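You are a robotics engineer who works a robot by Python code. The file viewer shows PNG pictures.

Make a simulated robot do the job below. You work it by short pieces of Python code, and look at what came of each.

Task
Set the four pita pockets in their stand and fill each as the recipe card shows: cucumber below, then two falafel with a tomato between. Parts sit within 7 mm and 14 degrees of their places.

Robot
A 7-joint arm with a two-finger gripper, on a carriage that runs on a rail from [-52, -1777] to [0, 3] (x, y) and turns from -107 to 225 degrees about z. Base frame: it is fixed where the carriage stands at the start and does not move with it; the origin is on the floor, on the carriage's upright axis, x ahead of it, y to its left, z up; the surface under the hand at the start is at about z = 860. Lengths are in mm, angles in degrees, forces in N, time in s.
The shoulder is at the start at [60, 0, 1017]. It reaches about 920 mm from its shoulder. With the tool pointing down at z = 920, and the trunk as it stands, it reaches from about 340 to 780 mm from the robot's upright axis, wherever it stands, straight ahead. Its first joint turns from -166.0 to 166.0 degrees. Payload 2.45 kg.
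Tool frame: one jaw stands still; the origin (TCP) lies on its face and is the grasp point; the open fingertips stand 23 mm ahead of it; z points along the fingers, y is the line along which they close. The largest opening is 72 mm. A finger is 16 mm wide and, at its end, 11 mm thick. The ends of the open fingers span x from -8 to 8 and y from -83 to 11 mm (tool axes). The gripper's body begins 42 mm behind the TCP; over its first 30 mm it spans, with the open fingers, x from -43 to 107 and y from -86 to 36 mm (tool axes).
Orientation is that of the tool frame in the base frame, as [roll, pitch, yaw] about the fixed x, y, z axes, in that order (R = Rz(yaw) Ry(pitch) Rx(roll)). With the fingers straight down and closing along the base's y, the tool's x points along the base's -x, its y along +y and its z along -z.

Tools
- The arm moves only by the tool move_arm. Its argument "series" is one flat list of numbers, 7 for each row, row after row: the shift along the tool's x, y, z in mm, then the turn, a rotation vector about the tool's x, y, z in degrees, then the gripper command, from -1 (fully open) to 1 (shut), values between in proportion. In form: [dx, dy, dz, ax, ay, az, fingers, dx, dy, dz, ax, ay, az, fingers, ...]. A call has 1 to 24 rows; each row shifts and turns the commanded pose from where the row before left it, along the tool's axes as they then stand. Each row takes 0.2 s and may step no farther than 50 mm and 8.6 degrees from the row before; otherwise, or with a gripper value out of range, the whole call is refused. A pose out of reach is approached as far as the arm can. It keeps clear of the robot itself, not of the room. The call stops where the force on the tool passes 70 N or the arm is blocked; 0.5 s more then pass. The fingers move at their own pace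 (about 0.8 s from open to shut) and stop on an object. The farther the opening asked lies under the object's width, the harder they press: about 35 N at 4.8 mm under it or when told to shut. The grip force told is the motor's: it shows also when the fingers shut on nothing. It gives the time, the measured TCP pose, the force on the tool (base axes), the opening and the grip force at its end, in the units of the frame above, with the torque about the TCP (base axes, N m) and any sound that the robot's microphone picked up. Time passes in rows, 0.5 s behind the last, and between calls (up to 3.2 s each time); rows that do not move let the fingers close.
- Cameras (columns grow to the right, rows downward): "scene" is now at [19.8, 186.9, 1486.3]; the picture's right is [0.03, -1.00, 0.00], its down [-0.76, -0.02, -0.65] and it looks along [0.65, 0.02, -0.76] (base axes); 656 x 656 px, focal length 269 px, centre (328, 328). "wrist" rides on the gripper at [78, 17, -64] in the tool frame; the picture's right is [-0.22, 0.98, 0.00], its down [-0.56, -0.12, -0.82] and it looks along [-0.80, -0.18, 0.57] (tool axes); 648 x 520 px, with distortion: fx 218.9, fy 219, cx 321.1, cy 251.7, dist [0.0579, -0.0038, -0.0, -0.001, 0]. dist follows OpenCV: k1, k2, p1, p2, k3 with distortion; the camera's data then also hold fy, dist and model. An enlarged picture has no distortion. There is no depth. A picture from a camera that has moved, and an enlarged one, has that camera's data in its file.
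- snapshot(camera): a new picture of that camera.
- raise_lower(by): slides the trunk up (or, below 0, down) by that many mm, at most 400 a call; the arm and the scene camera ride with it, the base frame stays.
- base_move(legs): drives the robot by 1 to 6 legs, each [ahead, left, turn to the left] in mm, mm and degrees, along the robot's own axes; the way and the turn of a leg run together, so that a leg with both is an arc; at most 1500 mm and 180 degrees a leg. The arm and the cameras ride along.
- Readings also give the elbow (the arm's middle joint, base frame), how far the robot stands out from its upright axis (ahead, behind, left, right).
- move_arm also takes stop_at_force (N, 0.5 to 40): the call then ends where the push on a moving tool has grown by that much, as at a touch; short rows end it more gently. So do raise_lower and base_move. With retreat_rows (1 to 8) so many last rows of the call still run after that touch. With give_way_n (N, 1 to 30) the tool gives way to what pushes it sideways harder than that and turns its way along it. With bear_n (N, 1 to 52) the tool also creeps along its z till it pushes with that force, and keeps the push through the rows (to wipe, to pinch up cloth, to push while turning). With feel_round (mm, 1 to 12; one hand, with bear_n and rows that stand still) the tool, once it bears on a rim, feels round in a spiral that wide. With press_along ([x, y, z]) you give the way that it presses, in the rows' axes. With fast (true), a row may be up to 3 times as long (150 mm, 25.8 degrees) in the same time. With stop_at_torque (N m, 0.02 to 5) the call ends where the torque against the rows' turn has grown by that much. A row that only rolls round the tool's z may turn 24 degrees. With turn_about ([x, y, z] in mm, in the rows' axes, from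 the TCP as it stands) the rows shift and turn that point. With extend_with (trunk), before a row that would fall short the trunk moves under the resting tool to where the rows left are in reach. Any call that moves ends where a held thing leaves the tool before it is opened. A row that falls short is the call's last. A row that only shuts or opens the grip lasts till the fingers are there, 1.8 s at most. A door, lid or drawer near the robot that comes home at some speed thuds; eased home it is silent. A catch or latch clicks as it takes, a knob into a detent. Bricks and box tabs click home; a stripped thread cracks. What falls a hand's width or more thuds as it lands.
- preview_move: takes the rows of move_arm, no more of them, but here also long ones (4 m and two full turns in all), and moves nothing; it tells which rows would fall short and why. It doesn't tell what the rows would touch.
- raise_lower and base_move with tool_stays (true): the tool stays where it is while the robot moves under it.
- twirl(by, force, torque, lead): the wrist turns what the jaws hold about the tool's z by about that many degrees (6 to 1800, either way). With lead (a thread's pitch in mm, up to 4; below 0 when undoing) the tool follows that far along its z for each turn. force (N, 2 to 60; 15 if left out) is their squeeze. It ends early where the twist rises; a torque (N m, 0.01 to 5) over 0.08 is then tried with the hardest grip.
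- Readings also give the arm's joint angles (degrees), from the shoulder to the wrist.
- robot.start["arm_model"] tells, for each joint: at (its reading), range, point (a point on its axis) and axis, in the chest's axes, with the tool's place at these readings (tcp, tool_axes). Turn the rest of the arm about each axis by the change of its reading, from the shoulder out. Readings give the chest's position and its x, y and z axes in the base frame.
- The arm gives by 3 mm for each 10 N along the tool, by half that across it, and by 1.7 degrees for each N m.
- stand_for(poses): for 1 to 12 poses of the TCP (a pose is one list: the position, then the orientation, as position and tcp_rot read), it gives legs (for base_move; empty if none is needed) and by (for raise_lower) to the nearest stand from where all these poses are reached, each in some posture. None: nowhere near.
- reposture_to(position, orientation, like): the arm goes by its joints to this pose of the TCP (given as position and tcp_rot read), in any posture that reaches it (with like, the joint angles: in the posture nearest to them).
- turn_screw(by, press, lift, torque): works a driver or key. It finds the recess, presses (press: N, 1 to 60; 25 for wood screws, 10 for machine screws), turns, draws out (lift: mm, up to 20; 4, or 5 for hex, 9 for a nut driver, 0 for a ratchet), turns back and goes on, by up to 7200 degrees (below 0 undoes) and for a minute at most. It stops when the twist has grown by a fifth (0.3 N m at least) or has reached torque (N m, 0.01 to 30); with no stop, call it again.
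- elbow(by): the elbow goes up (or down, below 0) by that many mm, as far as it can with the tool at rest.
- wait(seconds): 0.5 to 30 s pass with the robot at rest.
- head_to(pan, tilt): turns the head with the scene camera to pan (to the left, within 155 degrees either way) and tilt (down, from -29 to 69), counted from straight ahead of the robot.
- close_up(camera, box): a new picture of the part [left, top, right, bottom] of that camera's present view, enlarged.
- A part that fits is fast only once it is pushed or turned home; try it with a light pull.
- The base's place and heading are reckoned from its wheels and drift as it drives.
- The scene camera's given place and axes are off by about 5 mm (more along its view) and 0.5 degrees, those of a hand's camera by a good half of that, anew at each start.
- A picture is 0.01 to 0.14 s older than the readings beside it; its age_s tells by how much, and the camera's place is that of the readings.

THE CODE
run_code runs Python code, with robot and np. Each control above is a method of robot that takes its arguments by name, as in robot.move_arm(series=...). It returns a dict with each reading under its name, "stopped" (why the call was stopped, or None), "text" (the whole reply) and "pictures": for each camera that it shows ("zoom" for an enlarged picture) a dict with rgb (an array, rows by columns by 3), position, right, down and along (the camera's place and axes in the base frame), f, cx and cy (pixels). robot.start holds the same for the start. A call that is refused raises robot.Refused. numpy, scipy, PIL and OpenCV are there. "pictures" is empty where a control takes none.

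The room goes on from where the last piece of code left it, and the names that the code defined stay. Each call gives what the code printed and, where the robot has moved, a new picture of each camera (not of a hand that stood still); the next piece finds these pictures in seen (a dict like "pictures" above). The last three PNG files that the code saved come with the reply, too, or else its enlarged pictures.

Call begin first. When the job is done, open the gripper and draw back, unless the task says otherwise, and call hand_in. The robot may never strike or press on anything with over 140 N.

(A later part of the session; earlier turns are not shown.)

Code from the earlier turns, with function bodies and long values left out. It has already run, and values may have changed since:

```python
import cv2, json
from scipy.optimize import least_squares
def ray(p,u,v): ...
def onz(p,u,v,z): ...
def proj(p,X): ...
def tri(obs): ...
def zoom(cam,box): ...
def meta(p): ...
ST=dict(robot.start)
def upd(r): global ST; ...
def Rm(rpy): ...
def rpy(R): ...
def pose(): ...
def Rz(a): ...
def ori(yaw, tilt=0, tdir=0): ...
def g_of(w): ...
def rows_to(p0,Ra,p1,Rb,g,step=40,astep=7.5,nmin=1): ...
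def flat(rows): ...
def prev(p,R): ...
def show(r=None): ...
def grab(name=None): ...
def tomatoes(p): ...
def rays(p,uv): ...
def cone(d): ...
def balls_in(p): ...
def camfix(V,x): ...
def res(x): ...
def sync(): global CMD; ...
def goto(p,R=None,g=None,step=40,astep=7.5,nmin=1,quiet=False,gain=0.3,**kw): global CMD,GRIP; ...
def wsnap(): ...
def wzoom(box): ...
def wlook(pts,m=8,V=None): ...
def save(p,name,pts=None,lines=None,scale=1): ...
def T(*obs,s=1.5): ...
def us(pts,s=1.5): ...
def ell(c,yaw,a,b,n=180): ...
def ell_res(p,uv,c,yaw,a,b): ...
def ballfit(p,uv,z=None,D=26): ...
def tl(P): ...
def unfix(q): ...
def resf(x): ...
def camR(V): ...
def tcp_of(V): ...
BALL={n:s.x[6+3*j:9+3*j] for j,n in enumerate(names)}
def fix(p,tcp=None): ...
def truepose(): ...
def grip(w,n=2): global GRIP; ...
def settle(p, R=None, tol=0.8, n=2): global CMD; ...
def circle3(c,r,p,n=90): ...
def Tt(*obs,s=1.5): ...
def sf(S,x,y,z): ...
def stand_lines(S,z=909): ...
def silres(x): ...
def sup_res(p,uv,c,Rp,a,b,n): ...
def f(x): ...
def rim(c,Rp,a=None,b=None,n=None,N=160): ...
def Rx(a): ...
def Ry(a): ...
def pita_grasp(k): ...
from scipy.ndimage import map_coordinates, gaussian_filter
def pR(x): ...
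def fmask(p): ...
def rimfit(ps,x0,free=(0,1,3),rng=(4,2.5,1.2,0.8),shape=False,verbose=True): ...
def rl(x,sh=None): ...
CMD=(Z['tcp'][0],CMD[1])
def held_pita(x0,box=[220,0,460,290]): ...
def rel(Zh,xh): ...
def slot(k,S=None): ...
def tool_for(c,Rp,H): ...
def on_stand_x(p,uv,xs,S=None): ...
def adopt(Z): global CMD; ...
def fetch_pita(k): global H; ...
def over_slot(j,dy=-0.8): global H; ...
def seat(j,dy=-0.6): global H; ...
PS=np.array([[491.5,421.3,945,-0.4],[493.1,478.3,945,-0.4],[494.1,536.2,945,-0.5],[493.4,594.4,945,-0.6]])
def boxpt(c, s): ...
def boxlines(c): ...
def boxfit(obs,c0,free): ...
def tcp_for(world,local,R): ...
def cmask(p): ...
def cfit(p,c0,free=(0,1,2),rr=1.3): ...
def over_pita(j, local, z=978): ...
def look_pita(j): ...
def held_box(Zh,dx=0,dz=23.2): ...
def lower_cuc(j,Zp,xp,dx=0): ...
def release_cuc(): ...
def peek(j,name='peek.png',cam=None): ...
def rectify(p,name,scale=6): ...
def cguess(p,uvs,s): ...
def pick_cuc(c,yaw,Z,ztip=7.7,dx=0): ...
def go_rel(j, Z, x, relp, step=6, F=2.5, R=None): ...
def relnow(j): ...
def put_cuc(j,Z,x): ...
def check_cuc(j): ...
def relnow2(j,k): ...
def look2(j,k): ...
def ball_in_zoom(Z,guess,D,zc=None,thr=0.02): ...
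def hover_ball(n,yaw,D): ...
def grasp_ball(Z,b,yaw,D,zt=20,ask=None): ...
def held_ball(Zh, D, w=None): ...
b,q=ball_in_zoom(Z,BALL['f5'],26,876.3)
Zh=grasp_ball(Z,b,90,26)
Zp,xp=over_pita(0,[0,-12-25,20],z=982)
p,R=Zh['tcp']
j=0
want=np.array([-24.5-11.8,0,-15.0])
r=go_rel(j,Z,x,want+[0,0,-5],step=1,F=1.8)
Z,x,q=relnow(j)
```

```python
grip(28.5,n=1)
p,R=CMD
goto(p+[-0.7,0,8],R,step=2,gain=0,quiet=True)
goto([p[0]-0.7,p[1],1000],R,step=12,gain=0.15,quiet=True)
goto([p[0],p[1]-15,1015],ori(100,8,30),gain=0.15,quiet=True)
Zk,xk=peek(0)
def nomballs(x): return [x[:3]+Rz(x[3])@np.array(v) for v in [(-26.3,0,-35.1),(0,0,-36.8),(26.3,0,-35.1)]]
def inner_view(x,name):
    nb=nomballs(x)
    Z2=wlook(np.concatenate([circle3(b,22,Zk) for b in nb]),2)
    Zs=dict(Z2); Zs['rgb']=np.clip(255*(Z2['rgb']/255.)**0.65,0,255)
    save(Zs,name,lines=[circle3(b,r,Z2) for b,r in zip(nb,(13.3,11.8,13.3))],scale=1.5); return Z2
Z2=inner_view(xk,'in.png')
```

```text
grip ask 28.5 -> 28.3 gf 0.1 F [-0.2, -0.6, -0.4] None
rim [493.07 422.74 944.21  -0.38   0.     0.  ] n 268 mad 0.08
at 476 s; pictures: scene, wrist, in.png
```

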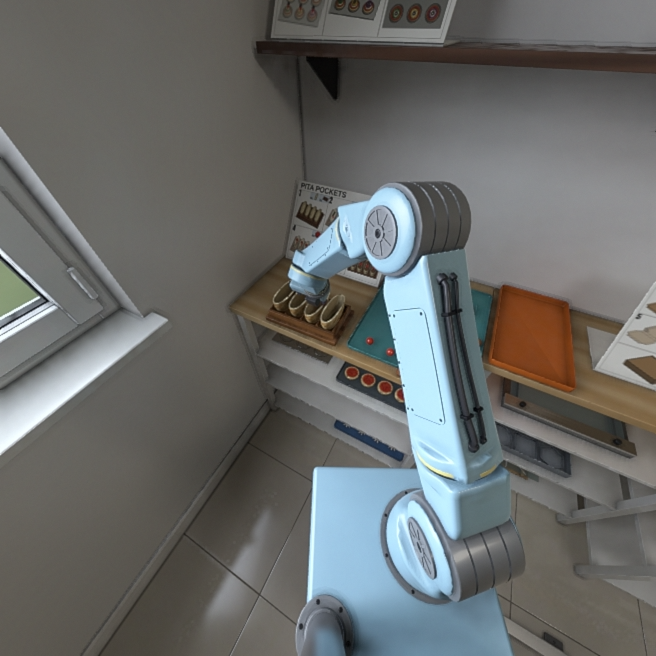

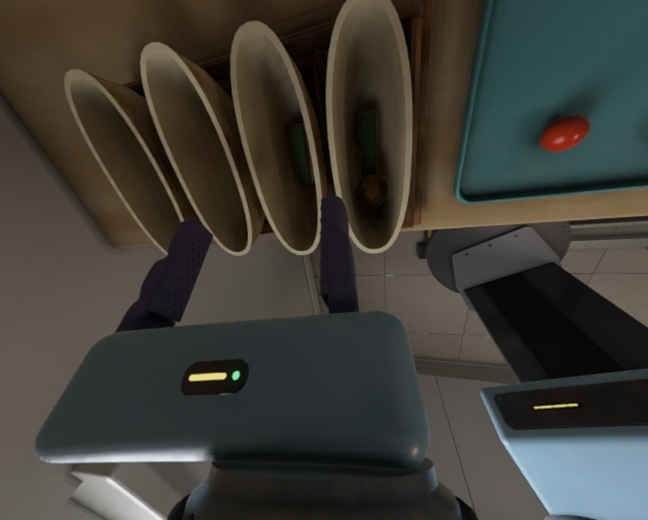

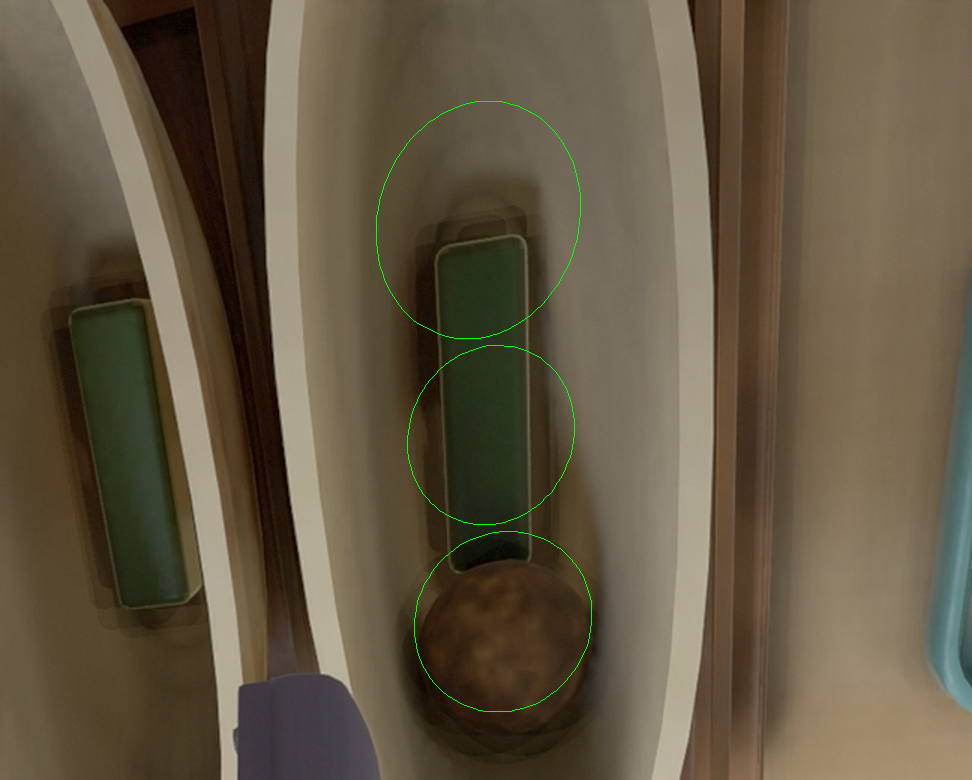

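```python
def ball_dir(Z,guess,r,kind='f',dbg=None):
    # radial edge search on redness around the projected ball; returns the ray to its centre
    a=cv2.GaussianBlur(Z['rgb'].astype(np.float32),(0,0),1.5)
    red=(a[...,0]-a[...,1])/(a.sum(2)+3)
    g=np.array(guess,float); o=np.array(Z['position'])
    for rg in (6,3,1.5):
        v=g-o;L=np.linalg.norm(v);v/=L;e1=np.cross(v,[0.3,0.5,0.8]);e1/=np.linalg.norm(e1);e2=np.cross(v,e1)
        t=np.linspace(0,2*np.pi,90,endpoint=False);n=np.outer(np.cos(t),e1)+np.outer(np.sin(t),e2);ss=r+np.linspace(-rg,rg,49)
        def val(s):
            uv=proj(Z,(g+n[:,None]*s[None,:,None]).reshape(-1,3));return map_coordinates(red,[uv[:,1],uv[:,0]],order=1,cval=np.nan).reshape(90,-1)
        vi=val(ss-0.6);vo=val(ss+0.6);gr=np.nan_to_num(vi-vo,nan=-1)
        if kind=='f': gr[vi>0.3]=-1
        else: gr[vi<0.25]=-1
        j=gr.argmax(1);ok=(gr.max(1)>0.012)&(j>0)&(j<48);P=np.stack([ss[j]*np.cos(t),ss[j]*np.sin(t)],1)[ok]
        s=least_squares(lambda c: np.r_[np.linalg.norm(P-c[:2],axis=1)-c[2],2*(c[2]-r)],[0,0,r],loss='cauchy',f_scale=0.5)
        g=g+s.x[0]*e1+s.x[1]*e2
    return o,(g-o)/np.linalg.norm(g-o),g,(len(P),round(s.x[2],1),round(float(np.median(np.abs(s.fun))),2))
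def tri_local(obs):
    A=np.zeros((3,3));b=np.zeros(3)
    for o,d in obs: M=np.eye(3)-np.outer(d,d);A+=M;b+=M@o
    X=np.linalg.solve(A,b); return X,[round(float(np.linalg.norm(np.cross(X-o,d))),1) for o,d in obs]
def loc(x,o,d): Rp=Rz(x[3]); return Rp.T@(o-x[:3]),Rp.T@d
def view_pocket(j,dx,tilt,h=1100):
    R=ori(180,tilt,10); t=tcp_for([PS[j,0]+dx,PS[j,1],h],[84,18,-65],R)
    goto(t,R,gain=0.15,g=g_of(72),quiet=True)
    V=wsnap(); Z=wlook(rim(PS[j,:3],Rz(PS[j,3])),4,V)
    x=rimfit([Z],PS[j],free=(0,1,2,3),rng=(4,3,2,1.2,0.8))
    Z2=wlook(np.concatenate([circle3(b,22,V) for b in nomballs(x)]),2,V)
    return Z2,x
def bright(Z): Zs=dict(Z); Zs['rgb']=np.clip(255*(Z['rgb']/255.)**0.65,0,255); return Zs
VW=[(Z2,xk),view_pocket(0,60,22),view_pocket(0,-50,48,1110)]
obs=[]
for i,(Z,x) in enumerate(VW):
    o,d,g,info=ball_dir(Z,x[:3]+Rz(x[3])@np.array([-30,0,-40]),13.2); print(info); obs.append(loc(x,o,d))
    save(bright(Z),'v%d.png'%i,lines=[circle3(g,13.2,Z)])
print(tri_local(obs))
```

```text
rim [492.32 422.55 943.7   -0.54   0.     0.  ] n 261 mad 0.09 
rim [493.13 423.34 942.7   -0.43   0.     0.  ] n 304 mad 0.13 
(79, np.float64(13.6), 0.23)
(69, np.float64(13.9), 0.27)
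(81, np.float64(13.5), 0.22)
(array([-31.86,   0.18, -40.88]), [0.3, 0.3, 0.1])
at 478 s; pictures: scene, wrist, v0.png, v1.png, v2.png
```

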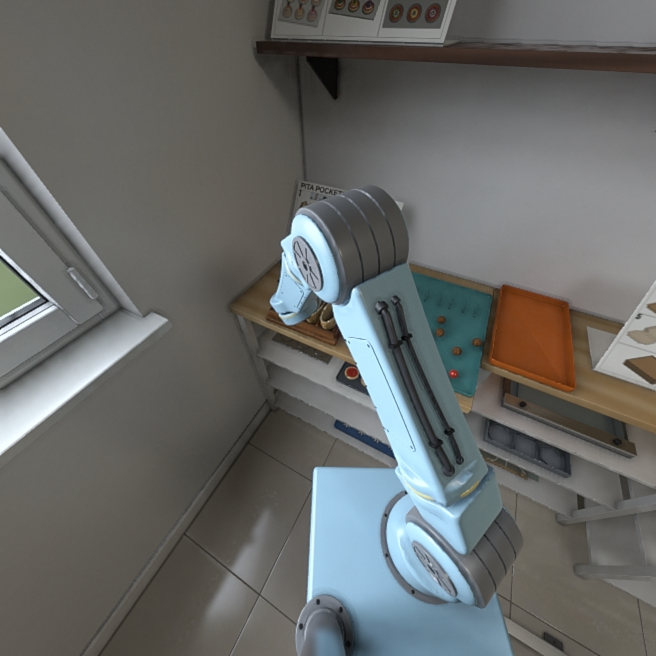

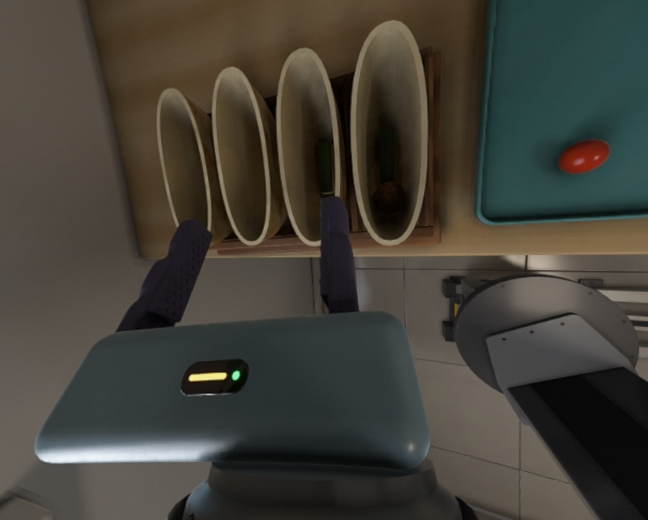

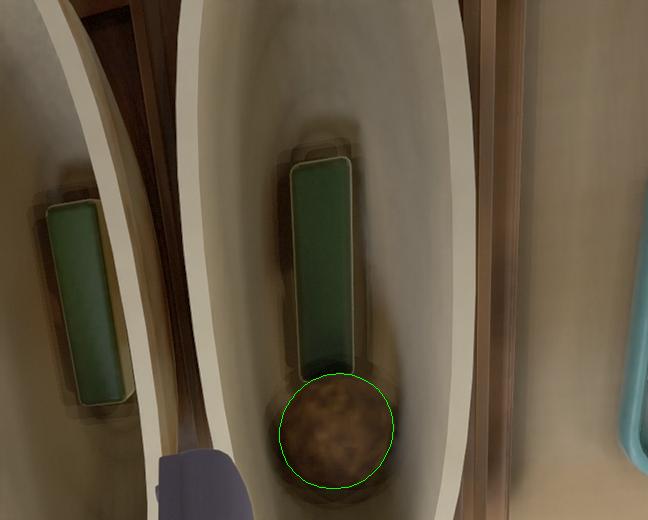

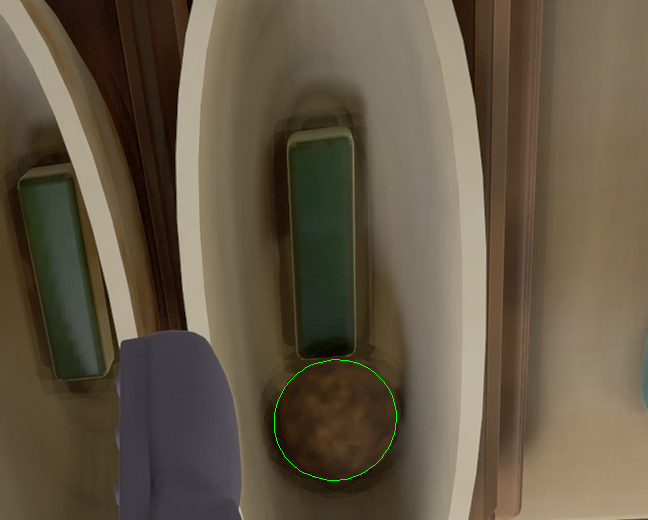

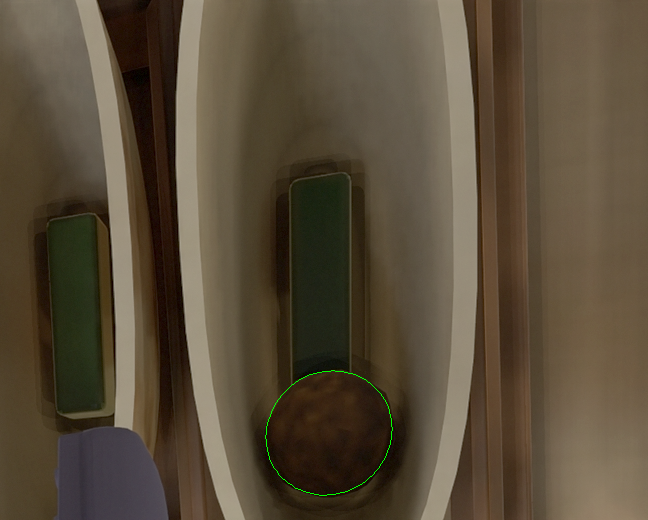

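```python
goto([480,400,1040],ori(120,10,30),gain=0.15,quiet=True)
Z=hover_ball('f8',90,26); b,q=ball_in_zoom(Z,BALL['f8'],26,876.3); adopt(Z)
R=ori(90)
# push along +x with the fixed finger's pad, jaws wide open
t=tcp_for(b,[0,-(13+1),17],R)
goto(t+[0,0,30],R,g=g_of(72),gain=0,quiet=True); grip(72)
r=goto(t,R,step=7,gain=0,stop_at_force=3,quiet=True)
def ball_tool():
    V=wsnap(); p,R=V['tcp']; out=[]
    Z=wzoom([150,160,345,280]); c=p+R@[0,-25,17]
    X,q=ball_in_zoom(Z,c,26,876.3); print('in tool',R.T@(X-p)); return X,Z
ball_tool()
goto(t+[20,0,0],R,step=10,gain=0,quiet=True); X,Z=ball_tool()
goto(t+[50,0,0],R,step=15.1,gain=0,quiet=True); X,Z=ball_tool()
```

```text
ball [573.14 225.13 876.3 ] D 26.45 q 0.009
grip ask 72 -> 71.8 gf 0.0 F [0.2, 0.2, -0.2] None
ball [573.8  226.02 876.3 ] D 26.07 q 0.044
in tool [  1.19 -14.07  16.46]
ball [591.71 225.53 876.3 ] D 26.13 q 0.082
in tool [  0.27 -11.99  16.16]
ball [621.29 225.11 876.3 ] D 26.02 q 0.087
in tool [  0.21 -11.97  16.32]
at 488 s; pictures: scene, wrist, 665_zoom.png, 668_zoom.png, 671_zoom.png
```

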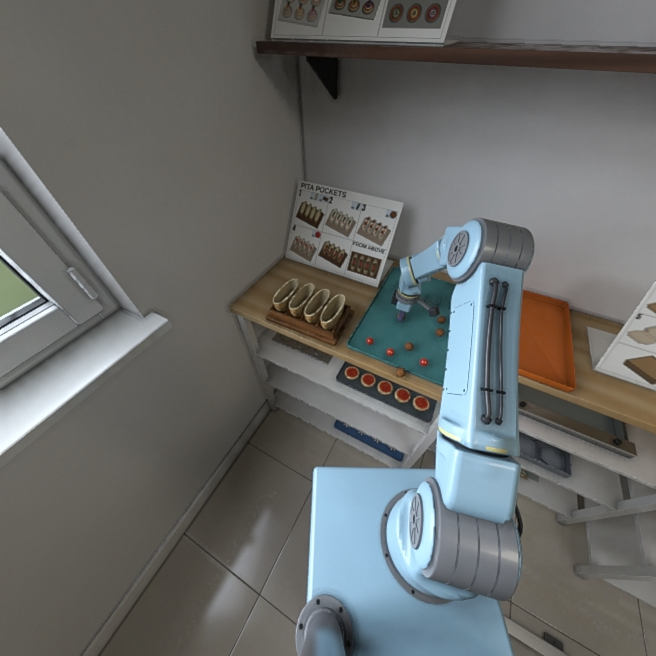

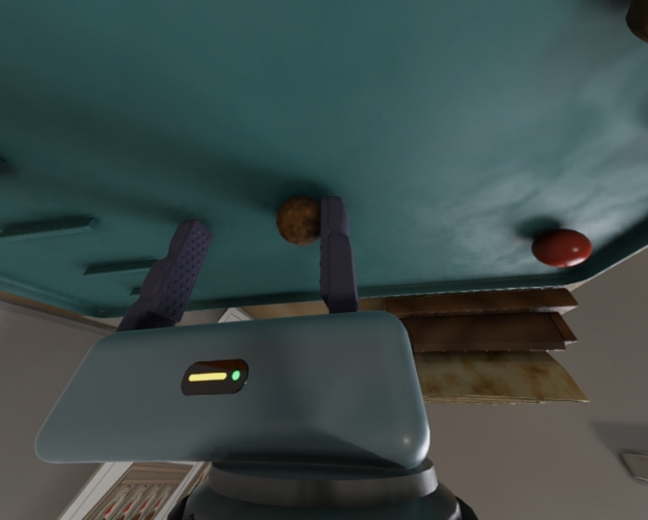

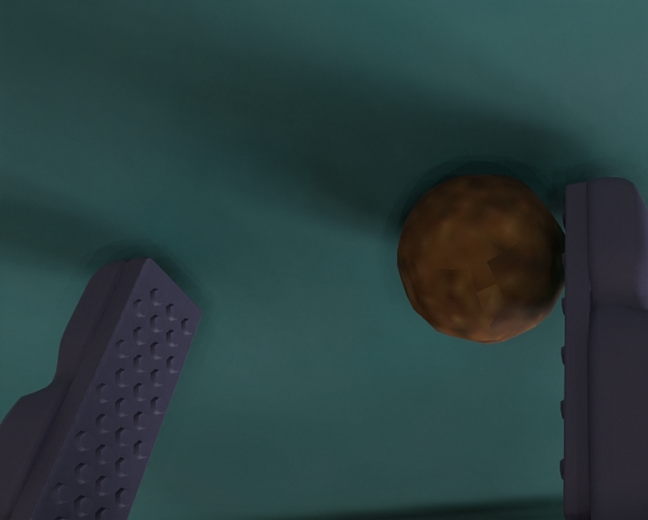

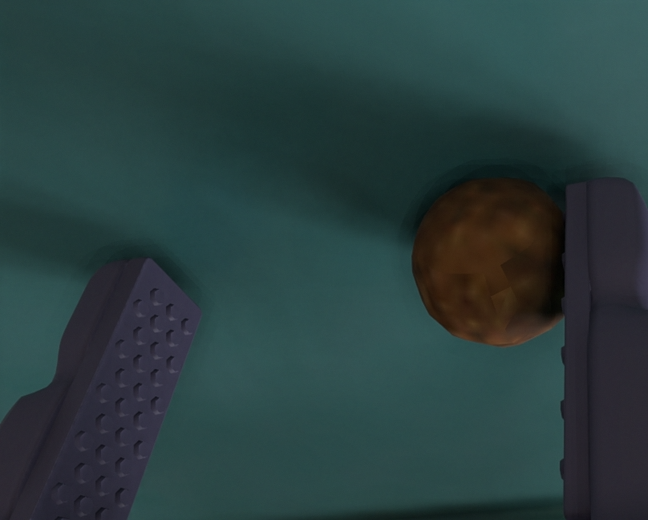

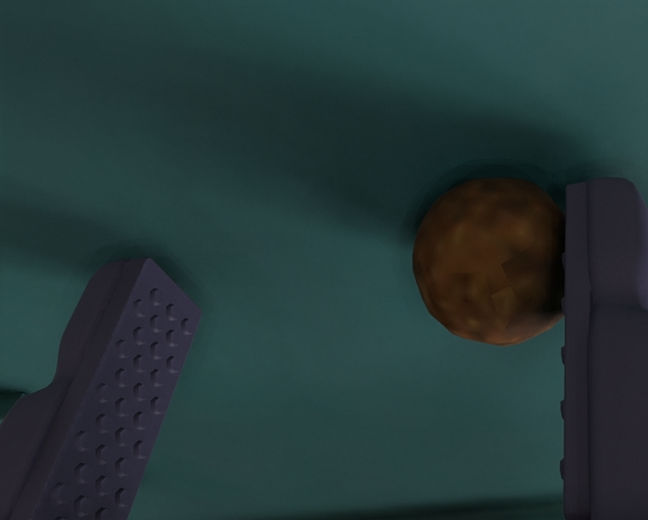

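```python
r=grip(22.5); assert r['grasp_force']>3
p,R=CMD
goto(p+[0,0,40],R,step=12,gain=0.1,quiet=True)
goto([725,150,935],R,gain=0.15)
Zr=wlook([[735,165,863],[810,165,863],[735,182,875],[810,182,875]],6); save(Zr,'z.png',scale=1.5)
```

```text
grip ask 22.5 -> 23.7 gf 10.0 F [-1.1, 0.4, -0.5] None
at [723.3 151.7 936. ] err [-1.7  1.7  1. ] aerr [-0.1 -0.   0. ] F [-0.5, -0.1, 0.5] w 23.7 gf 10.5 stop None J [ 19  62  12  56 -32  74 -94]
at 492 s; pictures: scene, wrist, z.png
```

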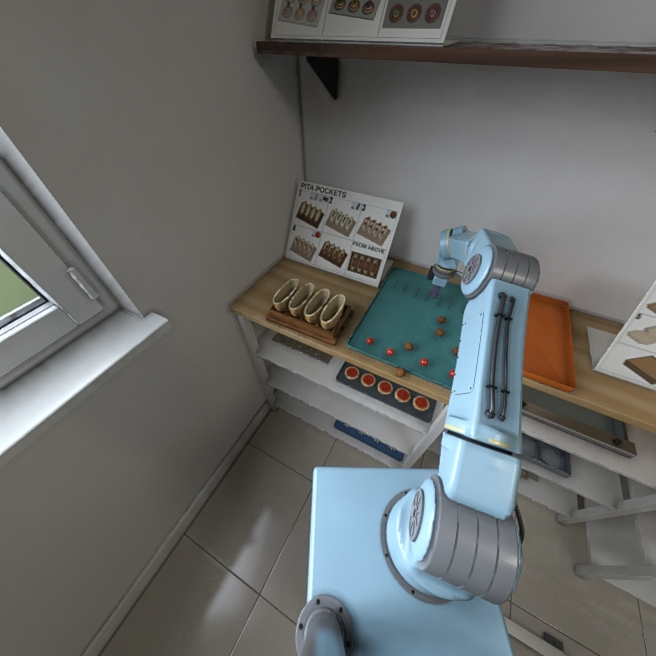

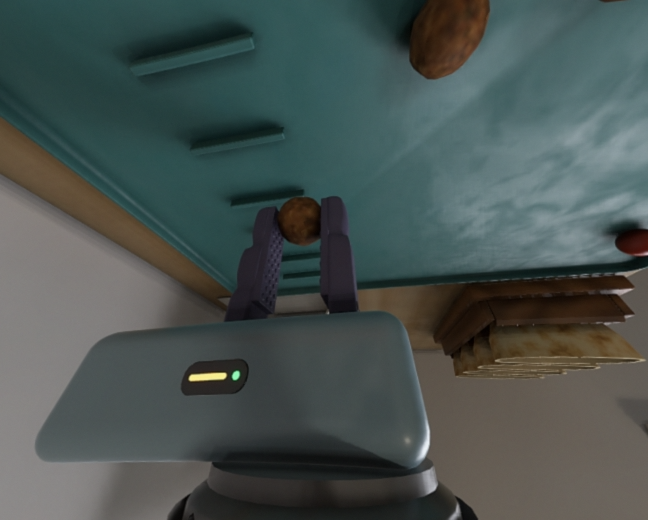

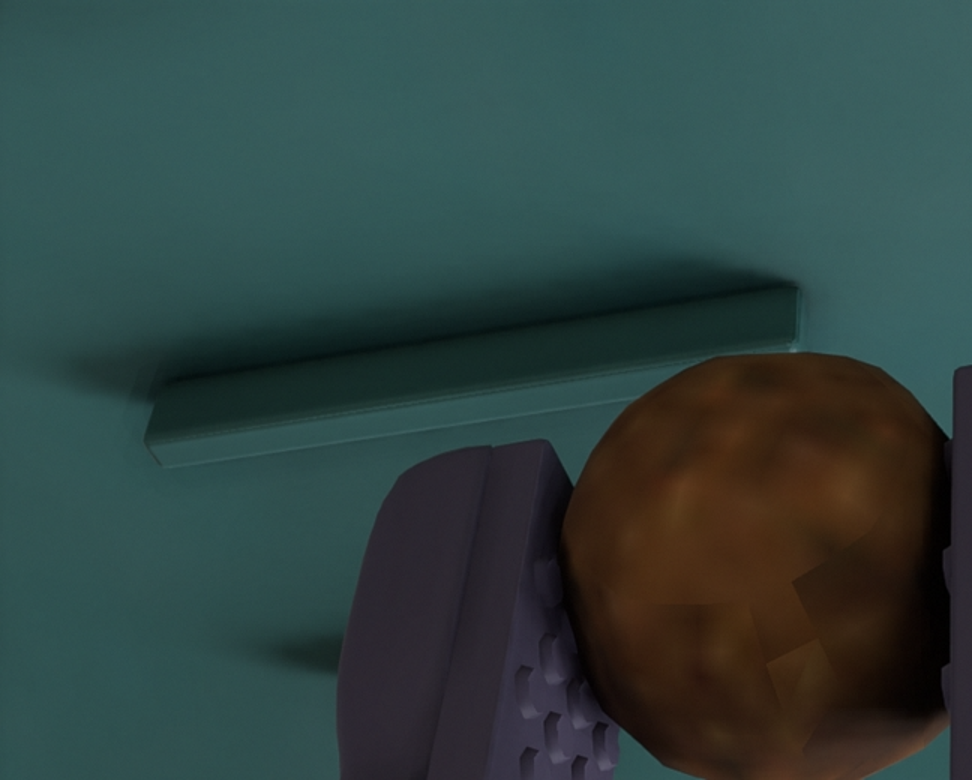

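```python
rail=boxfit([(Zr,(160,385),(1,-1,0)),(Zr,(799,287),(-1,-1,0)),(Zr,(144,443),(1,-1,1)),(Zr,(797,347),(-1,-1,1)),(Zr,(160,467),(1,1,1))],[775,173,-1.7,60,4,10,863.5],range(6))
rend=(boxpt(rail,(-1,1,1))+boxpt(rail,(-1,-1,1)))/2; print(rend)
adopt(Zr); R=ori(90)
t=tcp_for(rend+[3,-0.1,12.7],[0.2,-11.9,16.3],R)
goto(t+[0,0,8],R,step=10,gain=0)
Zq=wzoom([215,165,350,265]); save(Zq,'z.png',lines=boxlines(rail),scale=1.5); print(Zq['tcp'][0]-t)
```

```text
box [772.54 172.72  -2.05  59.12   2.98   7.4  863.5 ] res 0.07
[743.   173.78 870.9 ]
at [733.6 173.3 909.8] err [-0.5  -0.58  1.9 ] aerr [-0.1 -0.1  0. ] F [-0.8, -0.2, -0.1] w 23.7 gf 9.7 stop None J [ 17  67  11  49 -33  76 -94]
[ 1.92 -0.29 10.51]
at 494 s; pictures: scene, wrist, z.png
```

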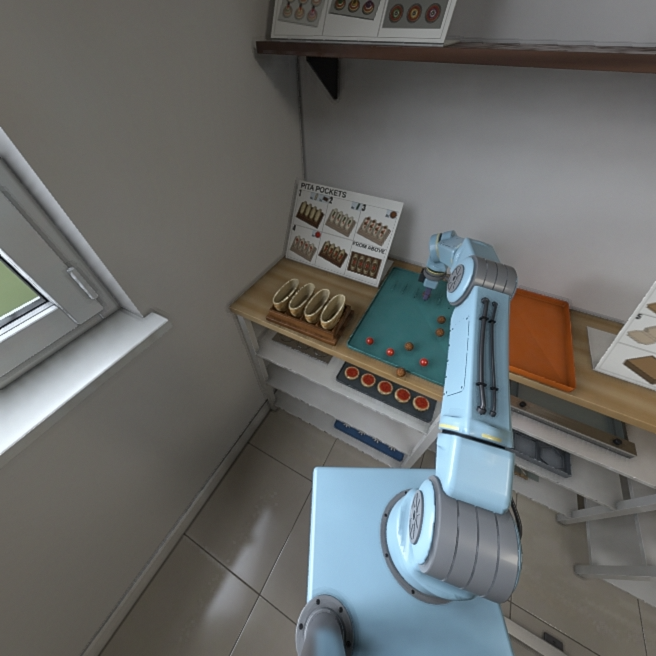

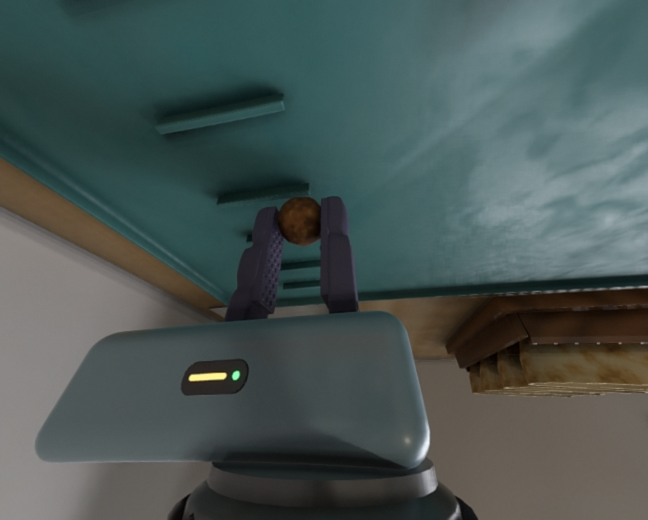

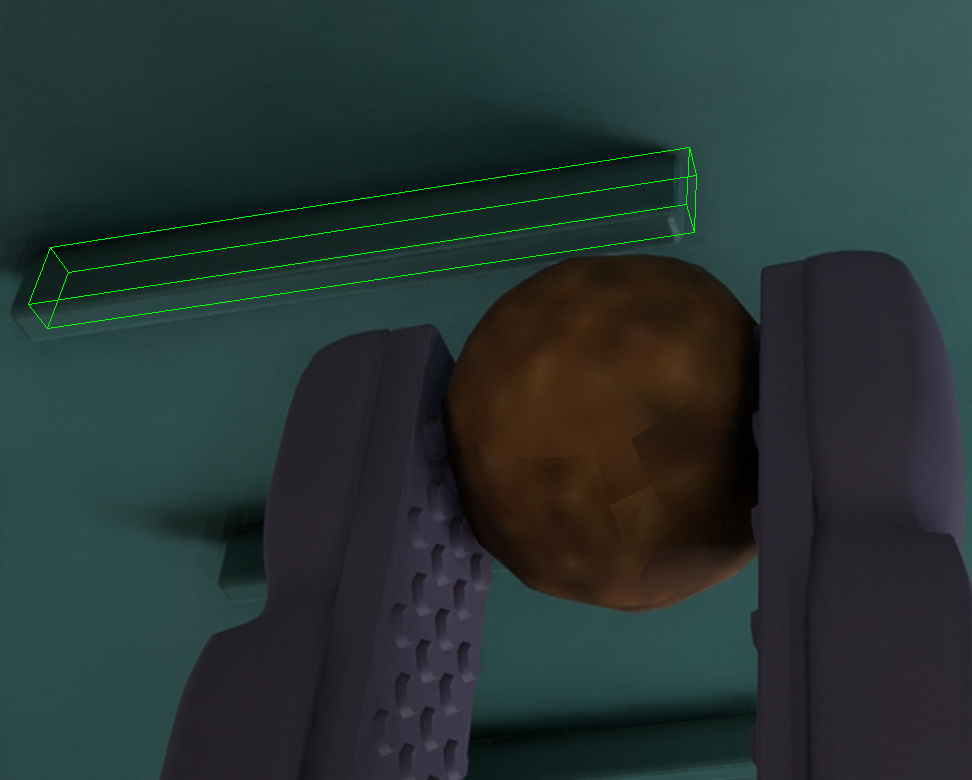

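```python
rail2=boxfit([(Zq,(10,316),(1,-1,1)),(Zq,(32,341),(1,1,1)),(Zq,(680,151),(-1,-1,0)),(Zq,(673,215),(-1,-1,1)),(Zq,(684,243),(-1,1,1))],rail,(0,1,2,6))
rend=(boxpt(rail2,(-1,1,1))+boxpt(rail2,(-1,-1,1)))/2; print(rend)
adopt(Zq)
t=tcp_for(rend+[3,-0.1,12.7],[0.2,-11.9,16.3],R)
goto(t+[0,0,-4],R,step=1.2,gain=0,stop_at_force=1.8)
Zq1=wzoom([215,165,350,265]); save(Zq1,'z1.png',scale=1.2)
grip(32,n=1); p,_=CMD
goto(p+[-2.5,0,0],R,gain=0,quiet=True); upd(robot.wait(seconds=2))
Zq2=wzoom([215,165,350,265]); save(Zq2,'z2.png',scale=1.2)
```

```text
box [773.12 171.82  -1.74  59.12   2.98   7.4  865.65] res 0.11
[743.57 172.71 873.05]
at [733.2 172.9 900.2] err [-1.47  0.09  2.15] aerr [-0.1 -0.1  0. ] F [0.1, -0.4, 0.7] w 23.7 gf 10.1 stop stopped in row 10: the force on the tool changed by as much as was asked; the commanded pose now lies on the row's line, as far along as the tool got J [ 17  68  11  50 -33  75 -93]
grip ask 32 -> 31.6 gf 0.1 F [0.1, -1.2, 0.0] None
at 499 s; pictures: scene, wrist, z1.png, z2.png
```

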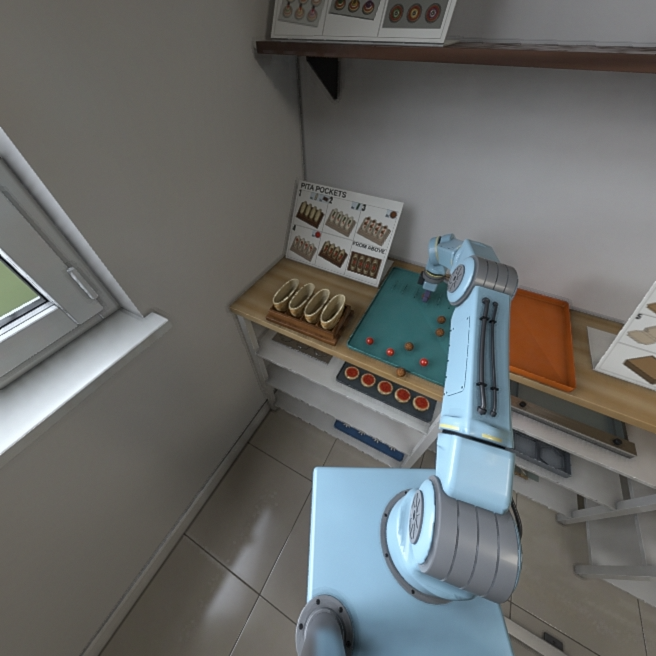

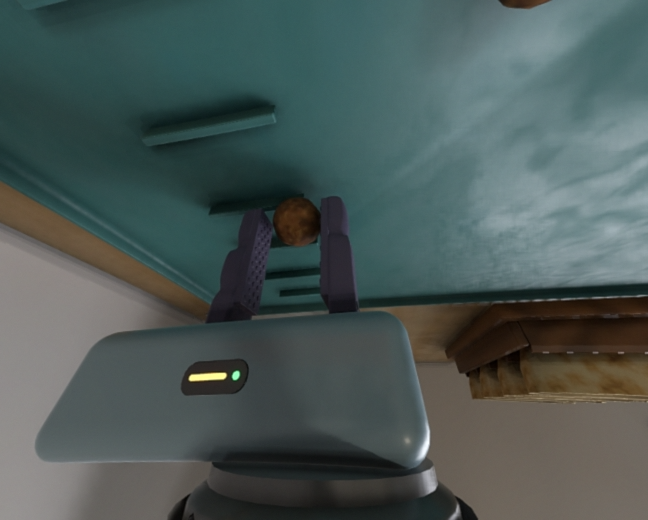

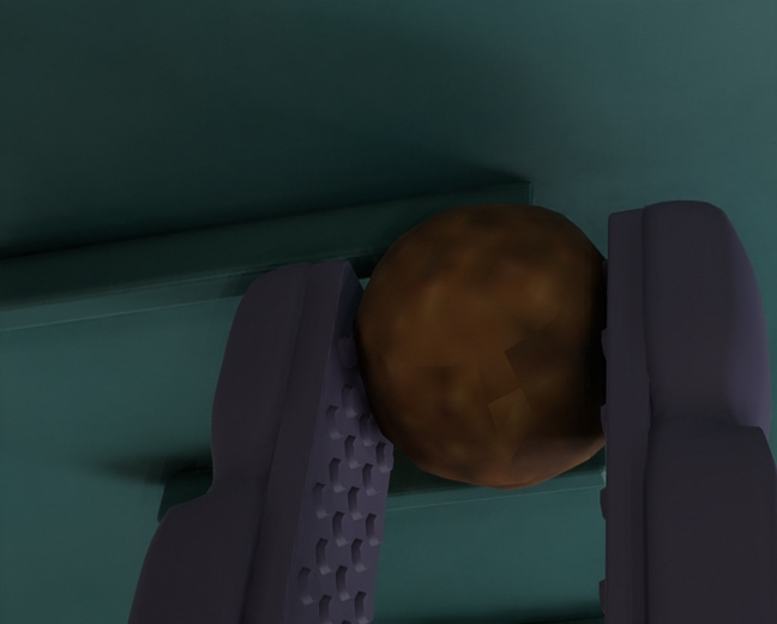

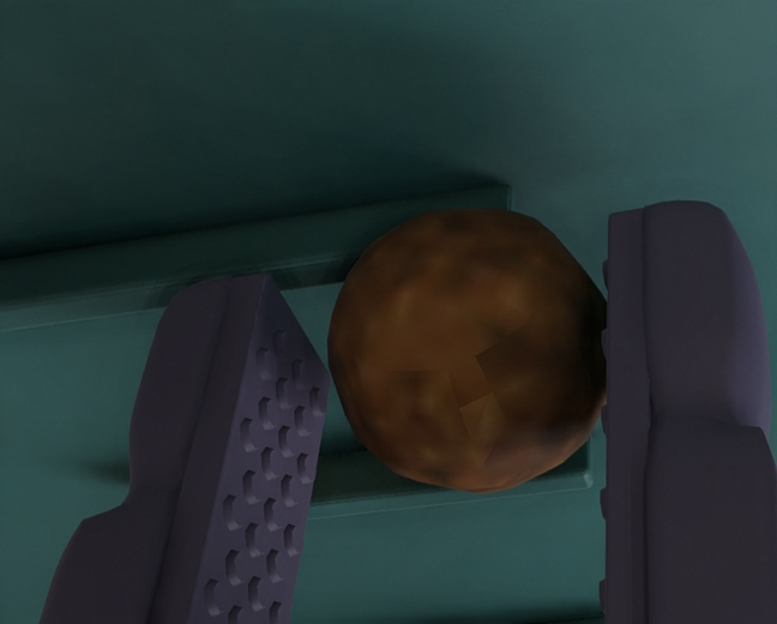

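```python
g0=cv2.cvtColor(Zq2['rgb'].astype(np.uint8),cv2.COLOR_RGB2GRAY); cu,cv_=us((510,185),1.2)
TM=g0[int(cv_)-30:int(cv_)+14,int(cu)-40:int(cu)+30]; off=np.array([cu-int(cu)+40,cv_-int(cv_)+30])
def overhang(name=None):
    Z=wzoom([215,165,350,265]); g=cv2.cvtColor(Z['rgb'].astype(np.uint8),cv2.COLOR_RGB2GRAY)
    m=cv2.matchTemplate(g[90:200,250:560],TM,cv2.TM_CCOEFF_NORMED); _,sc,_,l=cv2.minMaxLoc(m); uv=np.array(l)+[250,90]+off
    p,R=Z['tcp']; zt=p[2]-36.3
    c=onz(Z,*uv,zt); o,d,gb,info=ball_dir(Z,p+R@[0,-14,17],13.2)
    B=o+d*(c[1]+1.5-o[1])/d[1]
    print('overhang %.2f'%(c[0]-B[0]),'height',round(B[2]-zt,1),'in tool',R.T@(B-p),'match',round(sc,2),info)
    if name: save(Z,name,pts=[c],lines=[circle3(gb,13.2,Z)])
    return c[0]-B[0],R.T@(B-p),B[2]-zt
oh,bt,h=overhang('o0.png')
grip(36,n=1)
p0,R=CMD
# gap between moving pad and ball
gap=36-(-bt[1])-12; print('gap',gap)
for k,target in enumerate((-1,0.3,1.2)):
    need=target-oh
    gap=36+bt[1]-12; p,_=CMD
    goto(p+[-(gap+need),0,0],R,step=1.5,gain=0,quiet=True)
    goto(p+[-(gap+need)+3,0,0],R,step=1.5,gain=0,quiet=True); upd(robot.wait(seconds=2))
    oh,bt,h=overhang('o%d.png'%k)
    if h<17: break
```

```text
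overhang -3.04 height 20.8 in tool [  0.54 -13.73  15.49] match 1.0 (83, np.float64(13.2), 0.14)
grip ask 36 -> 35.7 gf 0.1 F [0.1, -0.2, -1.0] None
gap 10.267393526598319
overhang -4.84 height 16.2 in tool [  0.87 -11.59  20.12] match 0.92 (77, np.float64(12.8), 0.11)
at 505 s; pictures: scene, wrist, o0.png
```

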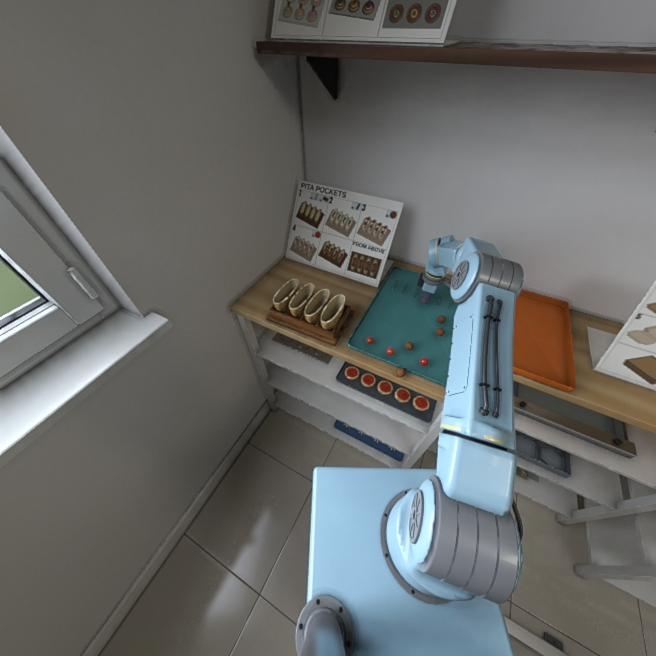

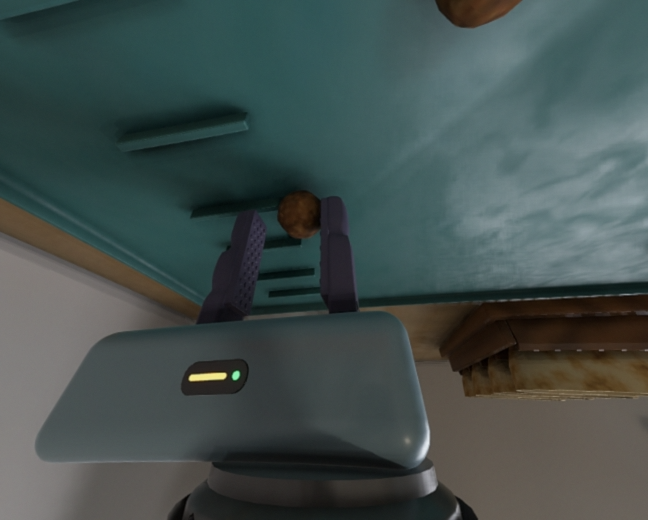

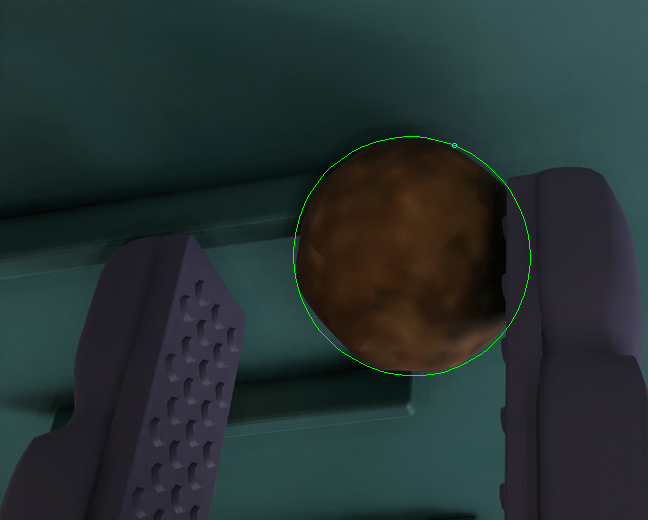

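```python
p,R=CMD
goto(p+[-3,-28,4],R,step=30,gain=0,quiet=True)
goto(p+[-25,-28,50],R,step=20,gain=0.1,quiet=True); upd(robot.wait(seconds=1))
V=wsnap()
for d,am,q,uv in balls_in(V):
    o=np.array(V['position']);t=(876.2-o[2])/d[2];print(uv,o+t*d,2*t*np.sin(am),q)
print('rail end',rend,'tcp was',p)
```

```text
at [699.4 146.7 950.1] err [ 3.01  1.8  -0.1 ] aerr [0.2 0.  0.1] F [0.3, 0.6, -0.3] w 35.7 gf 0.1 stop None J [ 20  57  12  65 -31  69 -91]
[584.35 235.63] [475.65 285.54 876.2 ] 23.66808797476646 0.026772082159996435
[298.75 190.16] [723.99 169.52 876.2 ] 25.913028090972617 0.015574565368648563
[373.58  50.28] [665.21 101.07 876.2 ] 26.568278827621416 0.013078854148730511
rail end [743.57 172.71 873.05] tcp was [721.39 172.9  900.2 ]
at 508 s; pictures: scene, wrist
```

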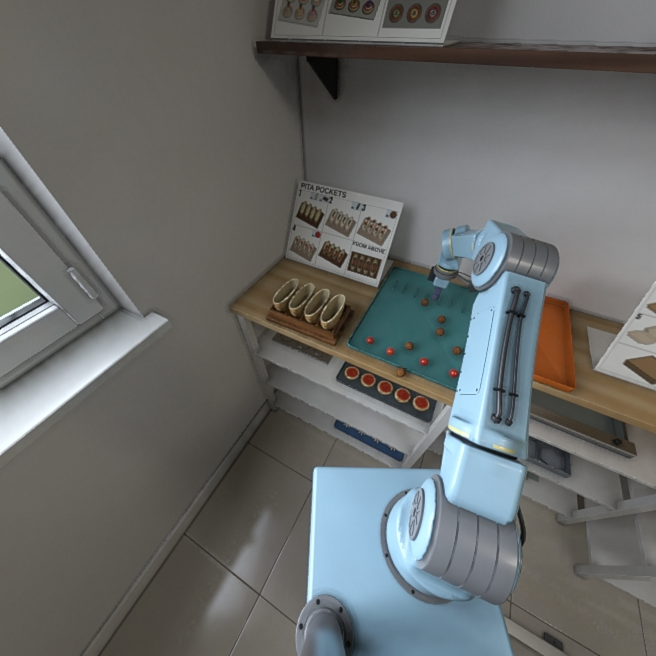

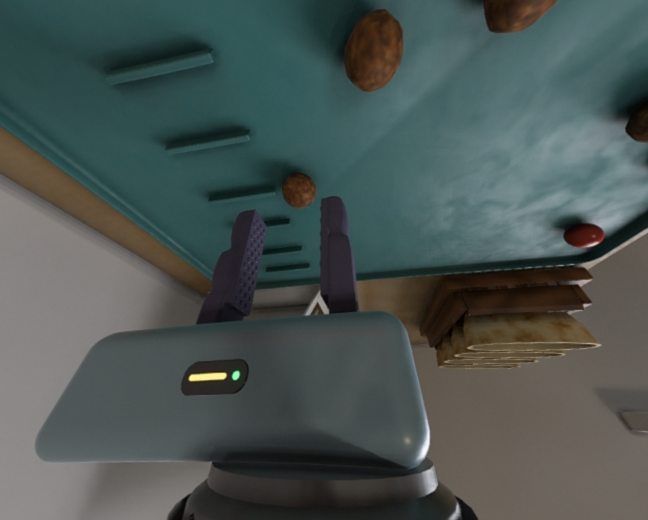

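```python
BALL['f8']=np.array([724,169.5,876.2])
goto([680,170,970],ori(20),gain=0.15,quiet=True)
Z=hover_ball('f8',0,26); b,q=ball_in_zoom(Z,BALL['f8'],26,876.2)
Zh=grasp_ball(Z,b,0,26,zt=17); print(held_ball(Zh,26)); save(Zh,'h.png')
R=ori(-90)
goto([735,150,940],R,gain=0.15)
Zr=wlook([[735,120,863],[810,120,863],[735,135,875],[810,135,875]],6); save(Zr,'z.png',scale=1.5)
```

```text
ball [723.85 171.98 876.2 ] D 26.47 q 0.008
grip ask 22.5 -> 25.4 gf 22.1 F [0.4, 0.1, -0.3] None
held by size [  0.45 -12.15  15.16] nearest [ -2.13 -13.09  17.66] q 0.053
(array([  0.45, -12.15,  15.16]), array([ -2.13, -13.09,  17.66]))
at [733.7 148.2 940.4] err [-1.3 -1.8  0.4] aerr [ 0.1 -0.1  0.1] F [-1.6, 0.1, -0.1] w 25.4 gf 22.3 stop None J [  4  66 -28  51   4  81  64]
at 520 s; pictures: scene, wrist, h.png, z.png
```

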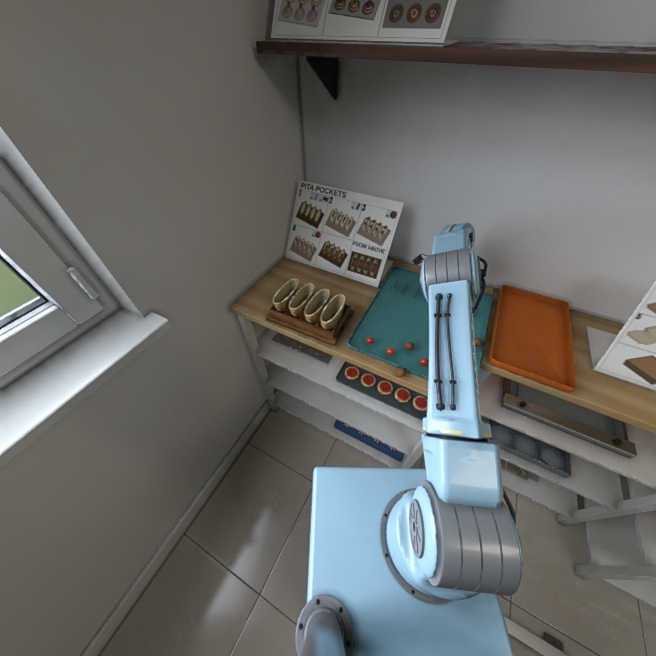

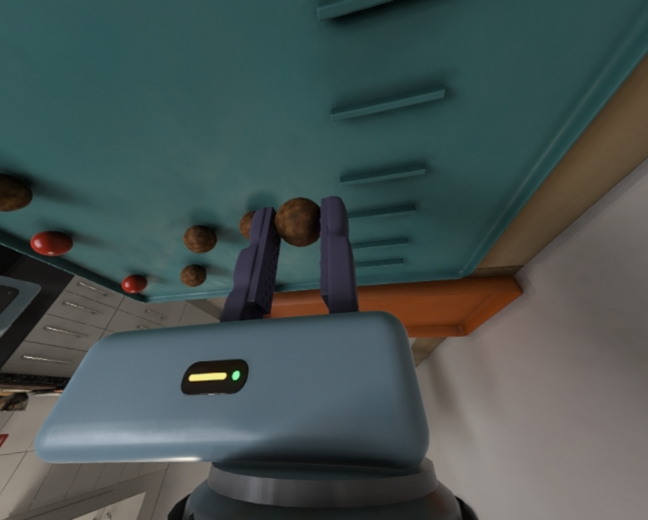

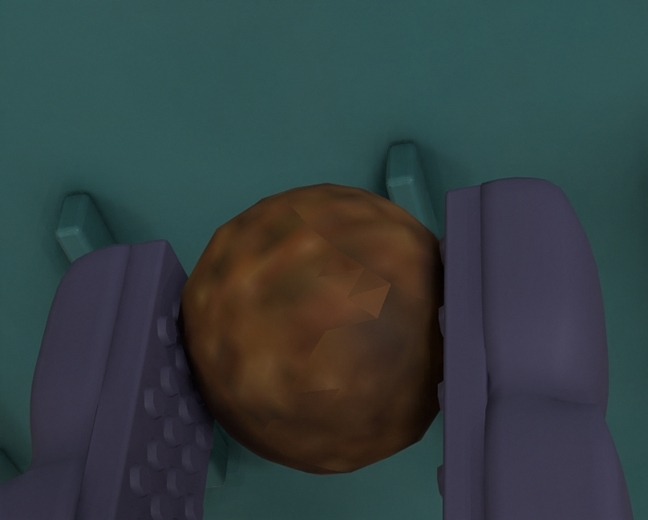

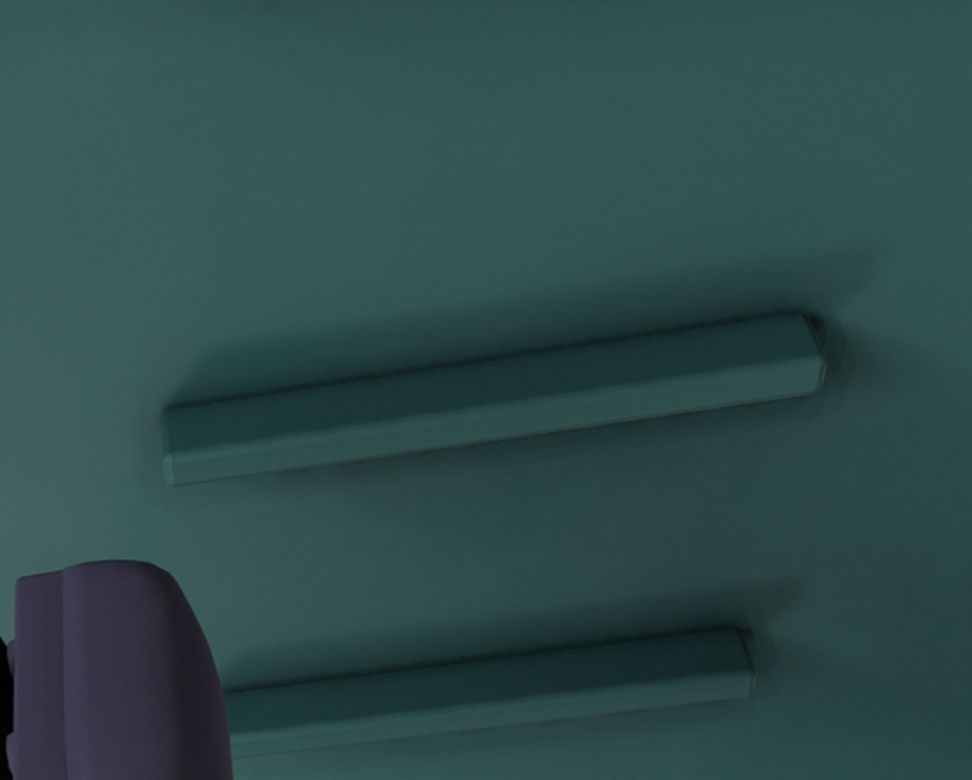

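```python
goto([660,240,945],ori(-30),gain=0.15,quiet=True)
R=ori(0); t=tcp_for([640,235,876.2],[0,-12.7,16],R)
goto(t+[0,0,30],R,gain=0.15,quiet=True); goto(t+[0,0,6],R,step=10,gain=0.15,stop_at_force=3,quiet=True)
goto(t+[0,0,-4],R,step=1.2,gain=0,stop_at_force=1.8)
grip(34,n=1); p,_=CMD
goto(p+[0,2,0],R,gain=0,quiet=True); goto(p+[0,2,45],R,step=15,gain=0.1,quiet=True)
BALL['f8']=np.array([640,235,876.2])
Z=hover_ball('t1',0,24); b,q=ball_in_zoom(Z,BALL['t1'],24,875.2); save(Z,'t.png'); adopt(Z)
for yaw in (0,25,50,75):
    R=ori(yaw); t=tcp_for(b,[0,-12.5,17],R)
    if yaw: goto(CMD[0]+[0,0,22],CMD[1],step=10,gain=0,quiet=True); goto(t+[0,0,22],R,gain=0,quiet=True)
    goto(t+R@np.array([0,1.2,0]),R,step=6,gain=0,stop_at_force=3,quiet=True)
    goto(t+R@np.array([0,-0.5,0]),R,gain=0,quiet=True)
    r=grip(21.5)
    if r['grasp_force']<2: r=grip(20)
    Zh=wzoom([255,165,345,255]); X,Y=held_ball(Zh,24)
    if yaw==0: save(Zh,'h.png')
    b=CMD[0]+R@np.array([0,-ST['width']/2,17]); b[2]=875.2
    grip(33,n=1); goto(CMD[0]+R@np.array([0,2,0]),R,gain=0,quiet=True)
goto(CMD[0]+[0,0,45],R,step=15,gain=0.1,quiet=True)
```

```text
at [639.3 247.3 894.2] err [-0.7 -0.4  6. ] aerr [-0.2 -0.3 -0.1] F [0.3, 0.3, 0.5] w 25.4 gf 21.7 stop stopped in row 8: the force on the tool changed by as much as was asked; the commanded pose now lies on the row's line, as far along as the tool got J [ 1 57 -6 76 -9 56  2]
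grip ask 34 -> 34.3 gf 0.1 F [0.6, 0.6, -0.5] None
ball [474.78 285.82 875.2 ] D 23.25 q 0.005
grip ask 21.5 -> 22.4 gf 4.0 F [0.9, 0.2, -0.2] None
held by size [ -3.52 -12.55  20.11] nearest [ -1.56 -11.86  18.18] q 0.049
grip ask 33 -> 33.3 gf 0.1 F [0.3, -0.9, 0.5] None
grip ask 21.5 -> 21.1 gf 0.2 F [-0.4, -0.5, -0.7] None
grip ask 20 -> 20.9 gf 4.0 F [0.0, -0.4, -0.9] None
held by size [ -3.75 -12.37  21.46] nearest [ -0.97 -11.39  18.69] q 0.057
grip ask 33 -> 32.8 gf 0.8 F [0.4, -0.2, 0.5] None
grip ask 21.5 -> 22.4 gf 2.8 F [-0.4, -0.3, -0.2] None
held by size [ -4.21 -13.27  20.99] nearest [ -1.38 -12.25  18.21] q 0.066
grip ask 33 -> 32.3 gf 0.6 F [0.6, -0.3, -0.2] None
grip ask 21.5 -> 21.9 gf 0.4 F [1.2, -0.1, -0.3] None
grip ask 20 -> 21.0 gf 7.4 F [0.1, 0.0, 0.0] None
held by size [ -2.33 -11.41  21.06] nearest [ -0.59 -10.81  19.31] q 0.063
grip ask 33 -> 32.6 gf 0.0 F [-0.5, 0.4, -1.0] None
at 557 s; pictures: scene, wrist, t.png, h.png
```

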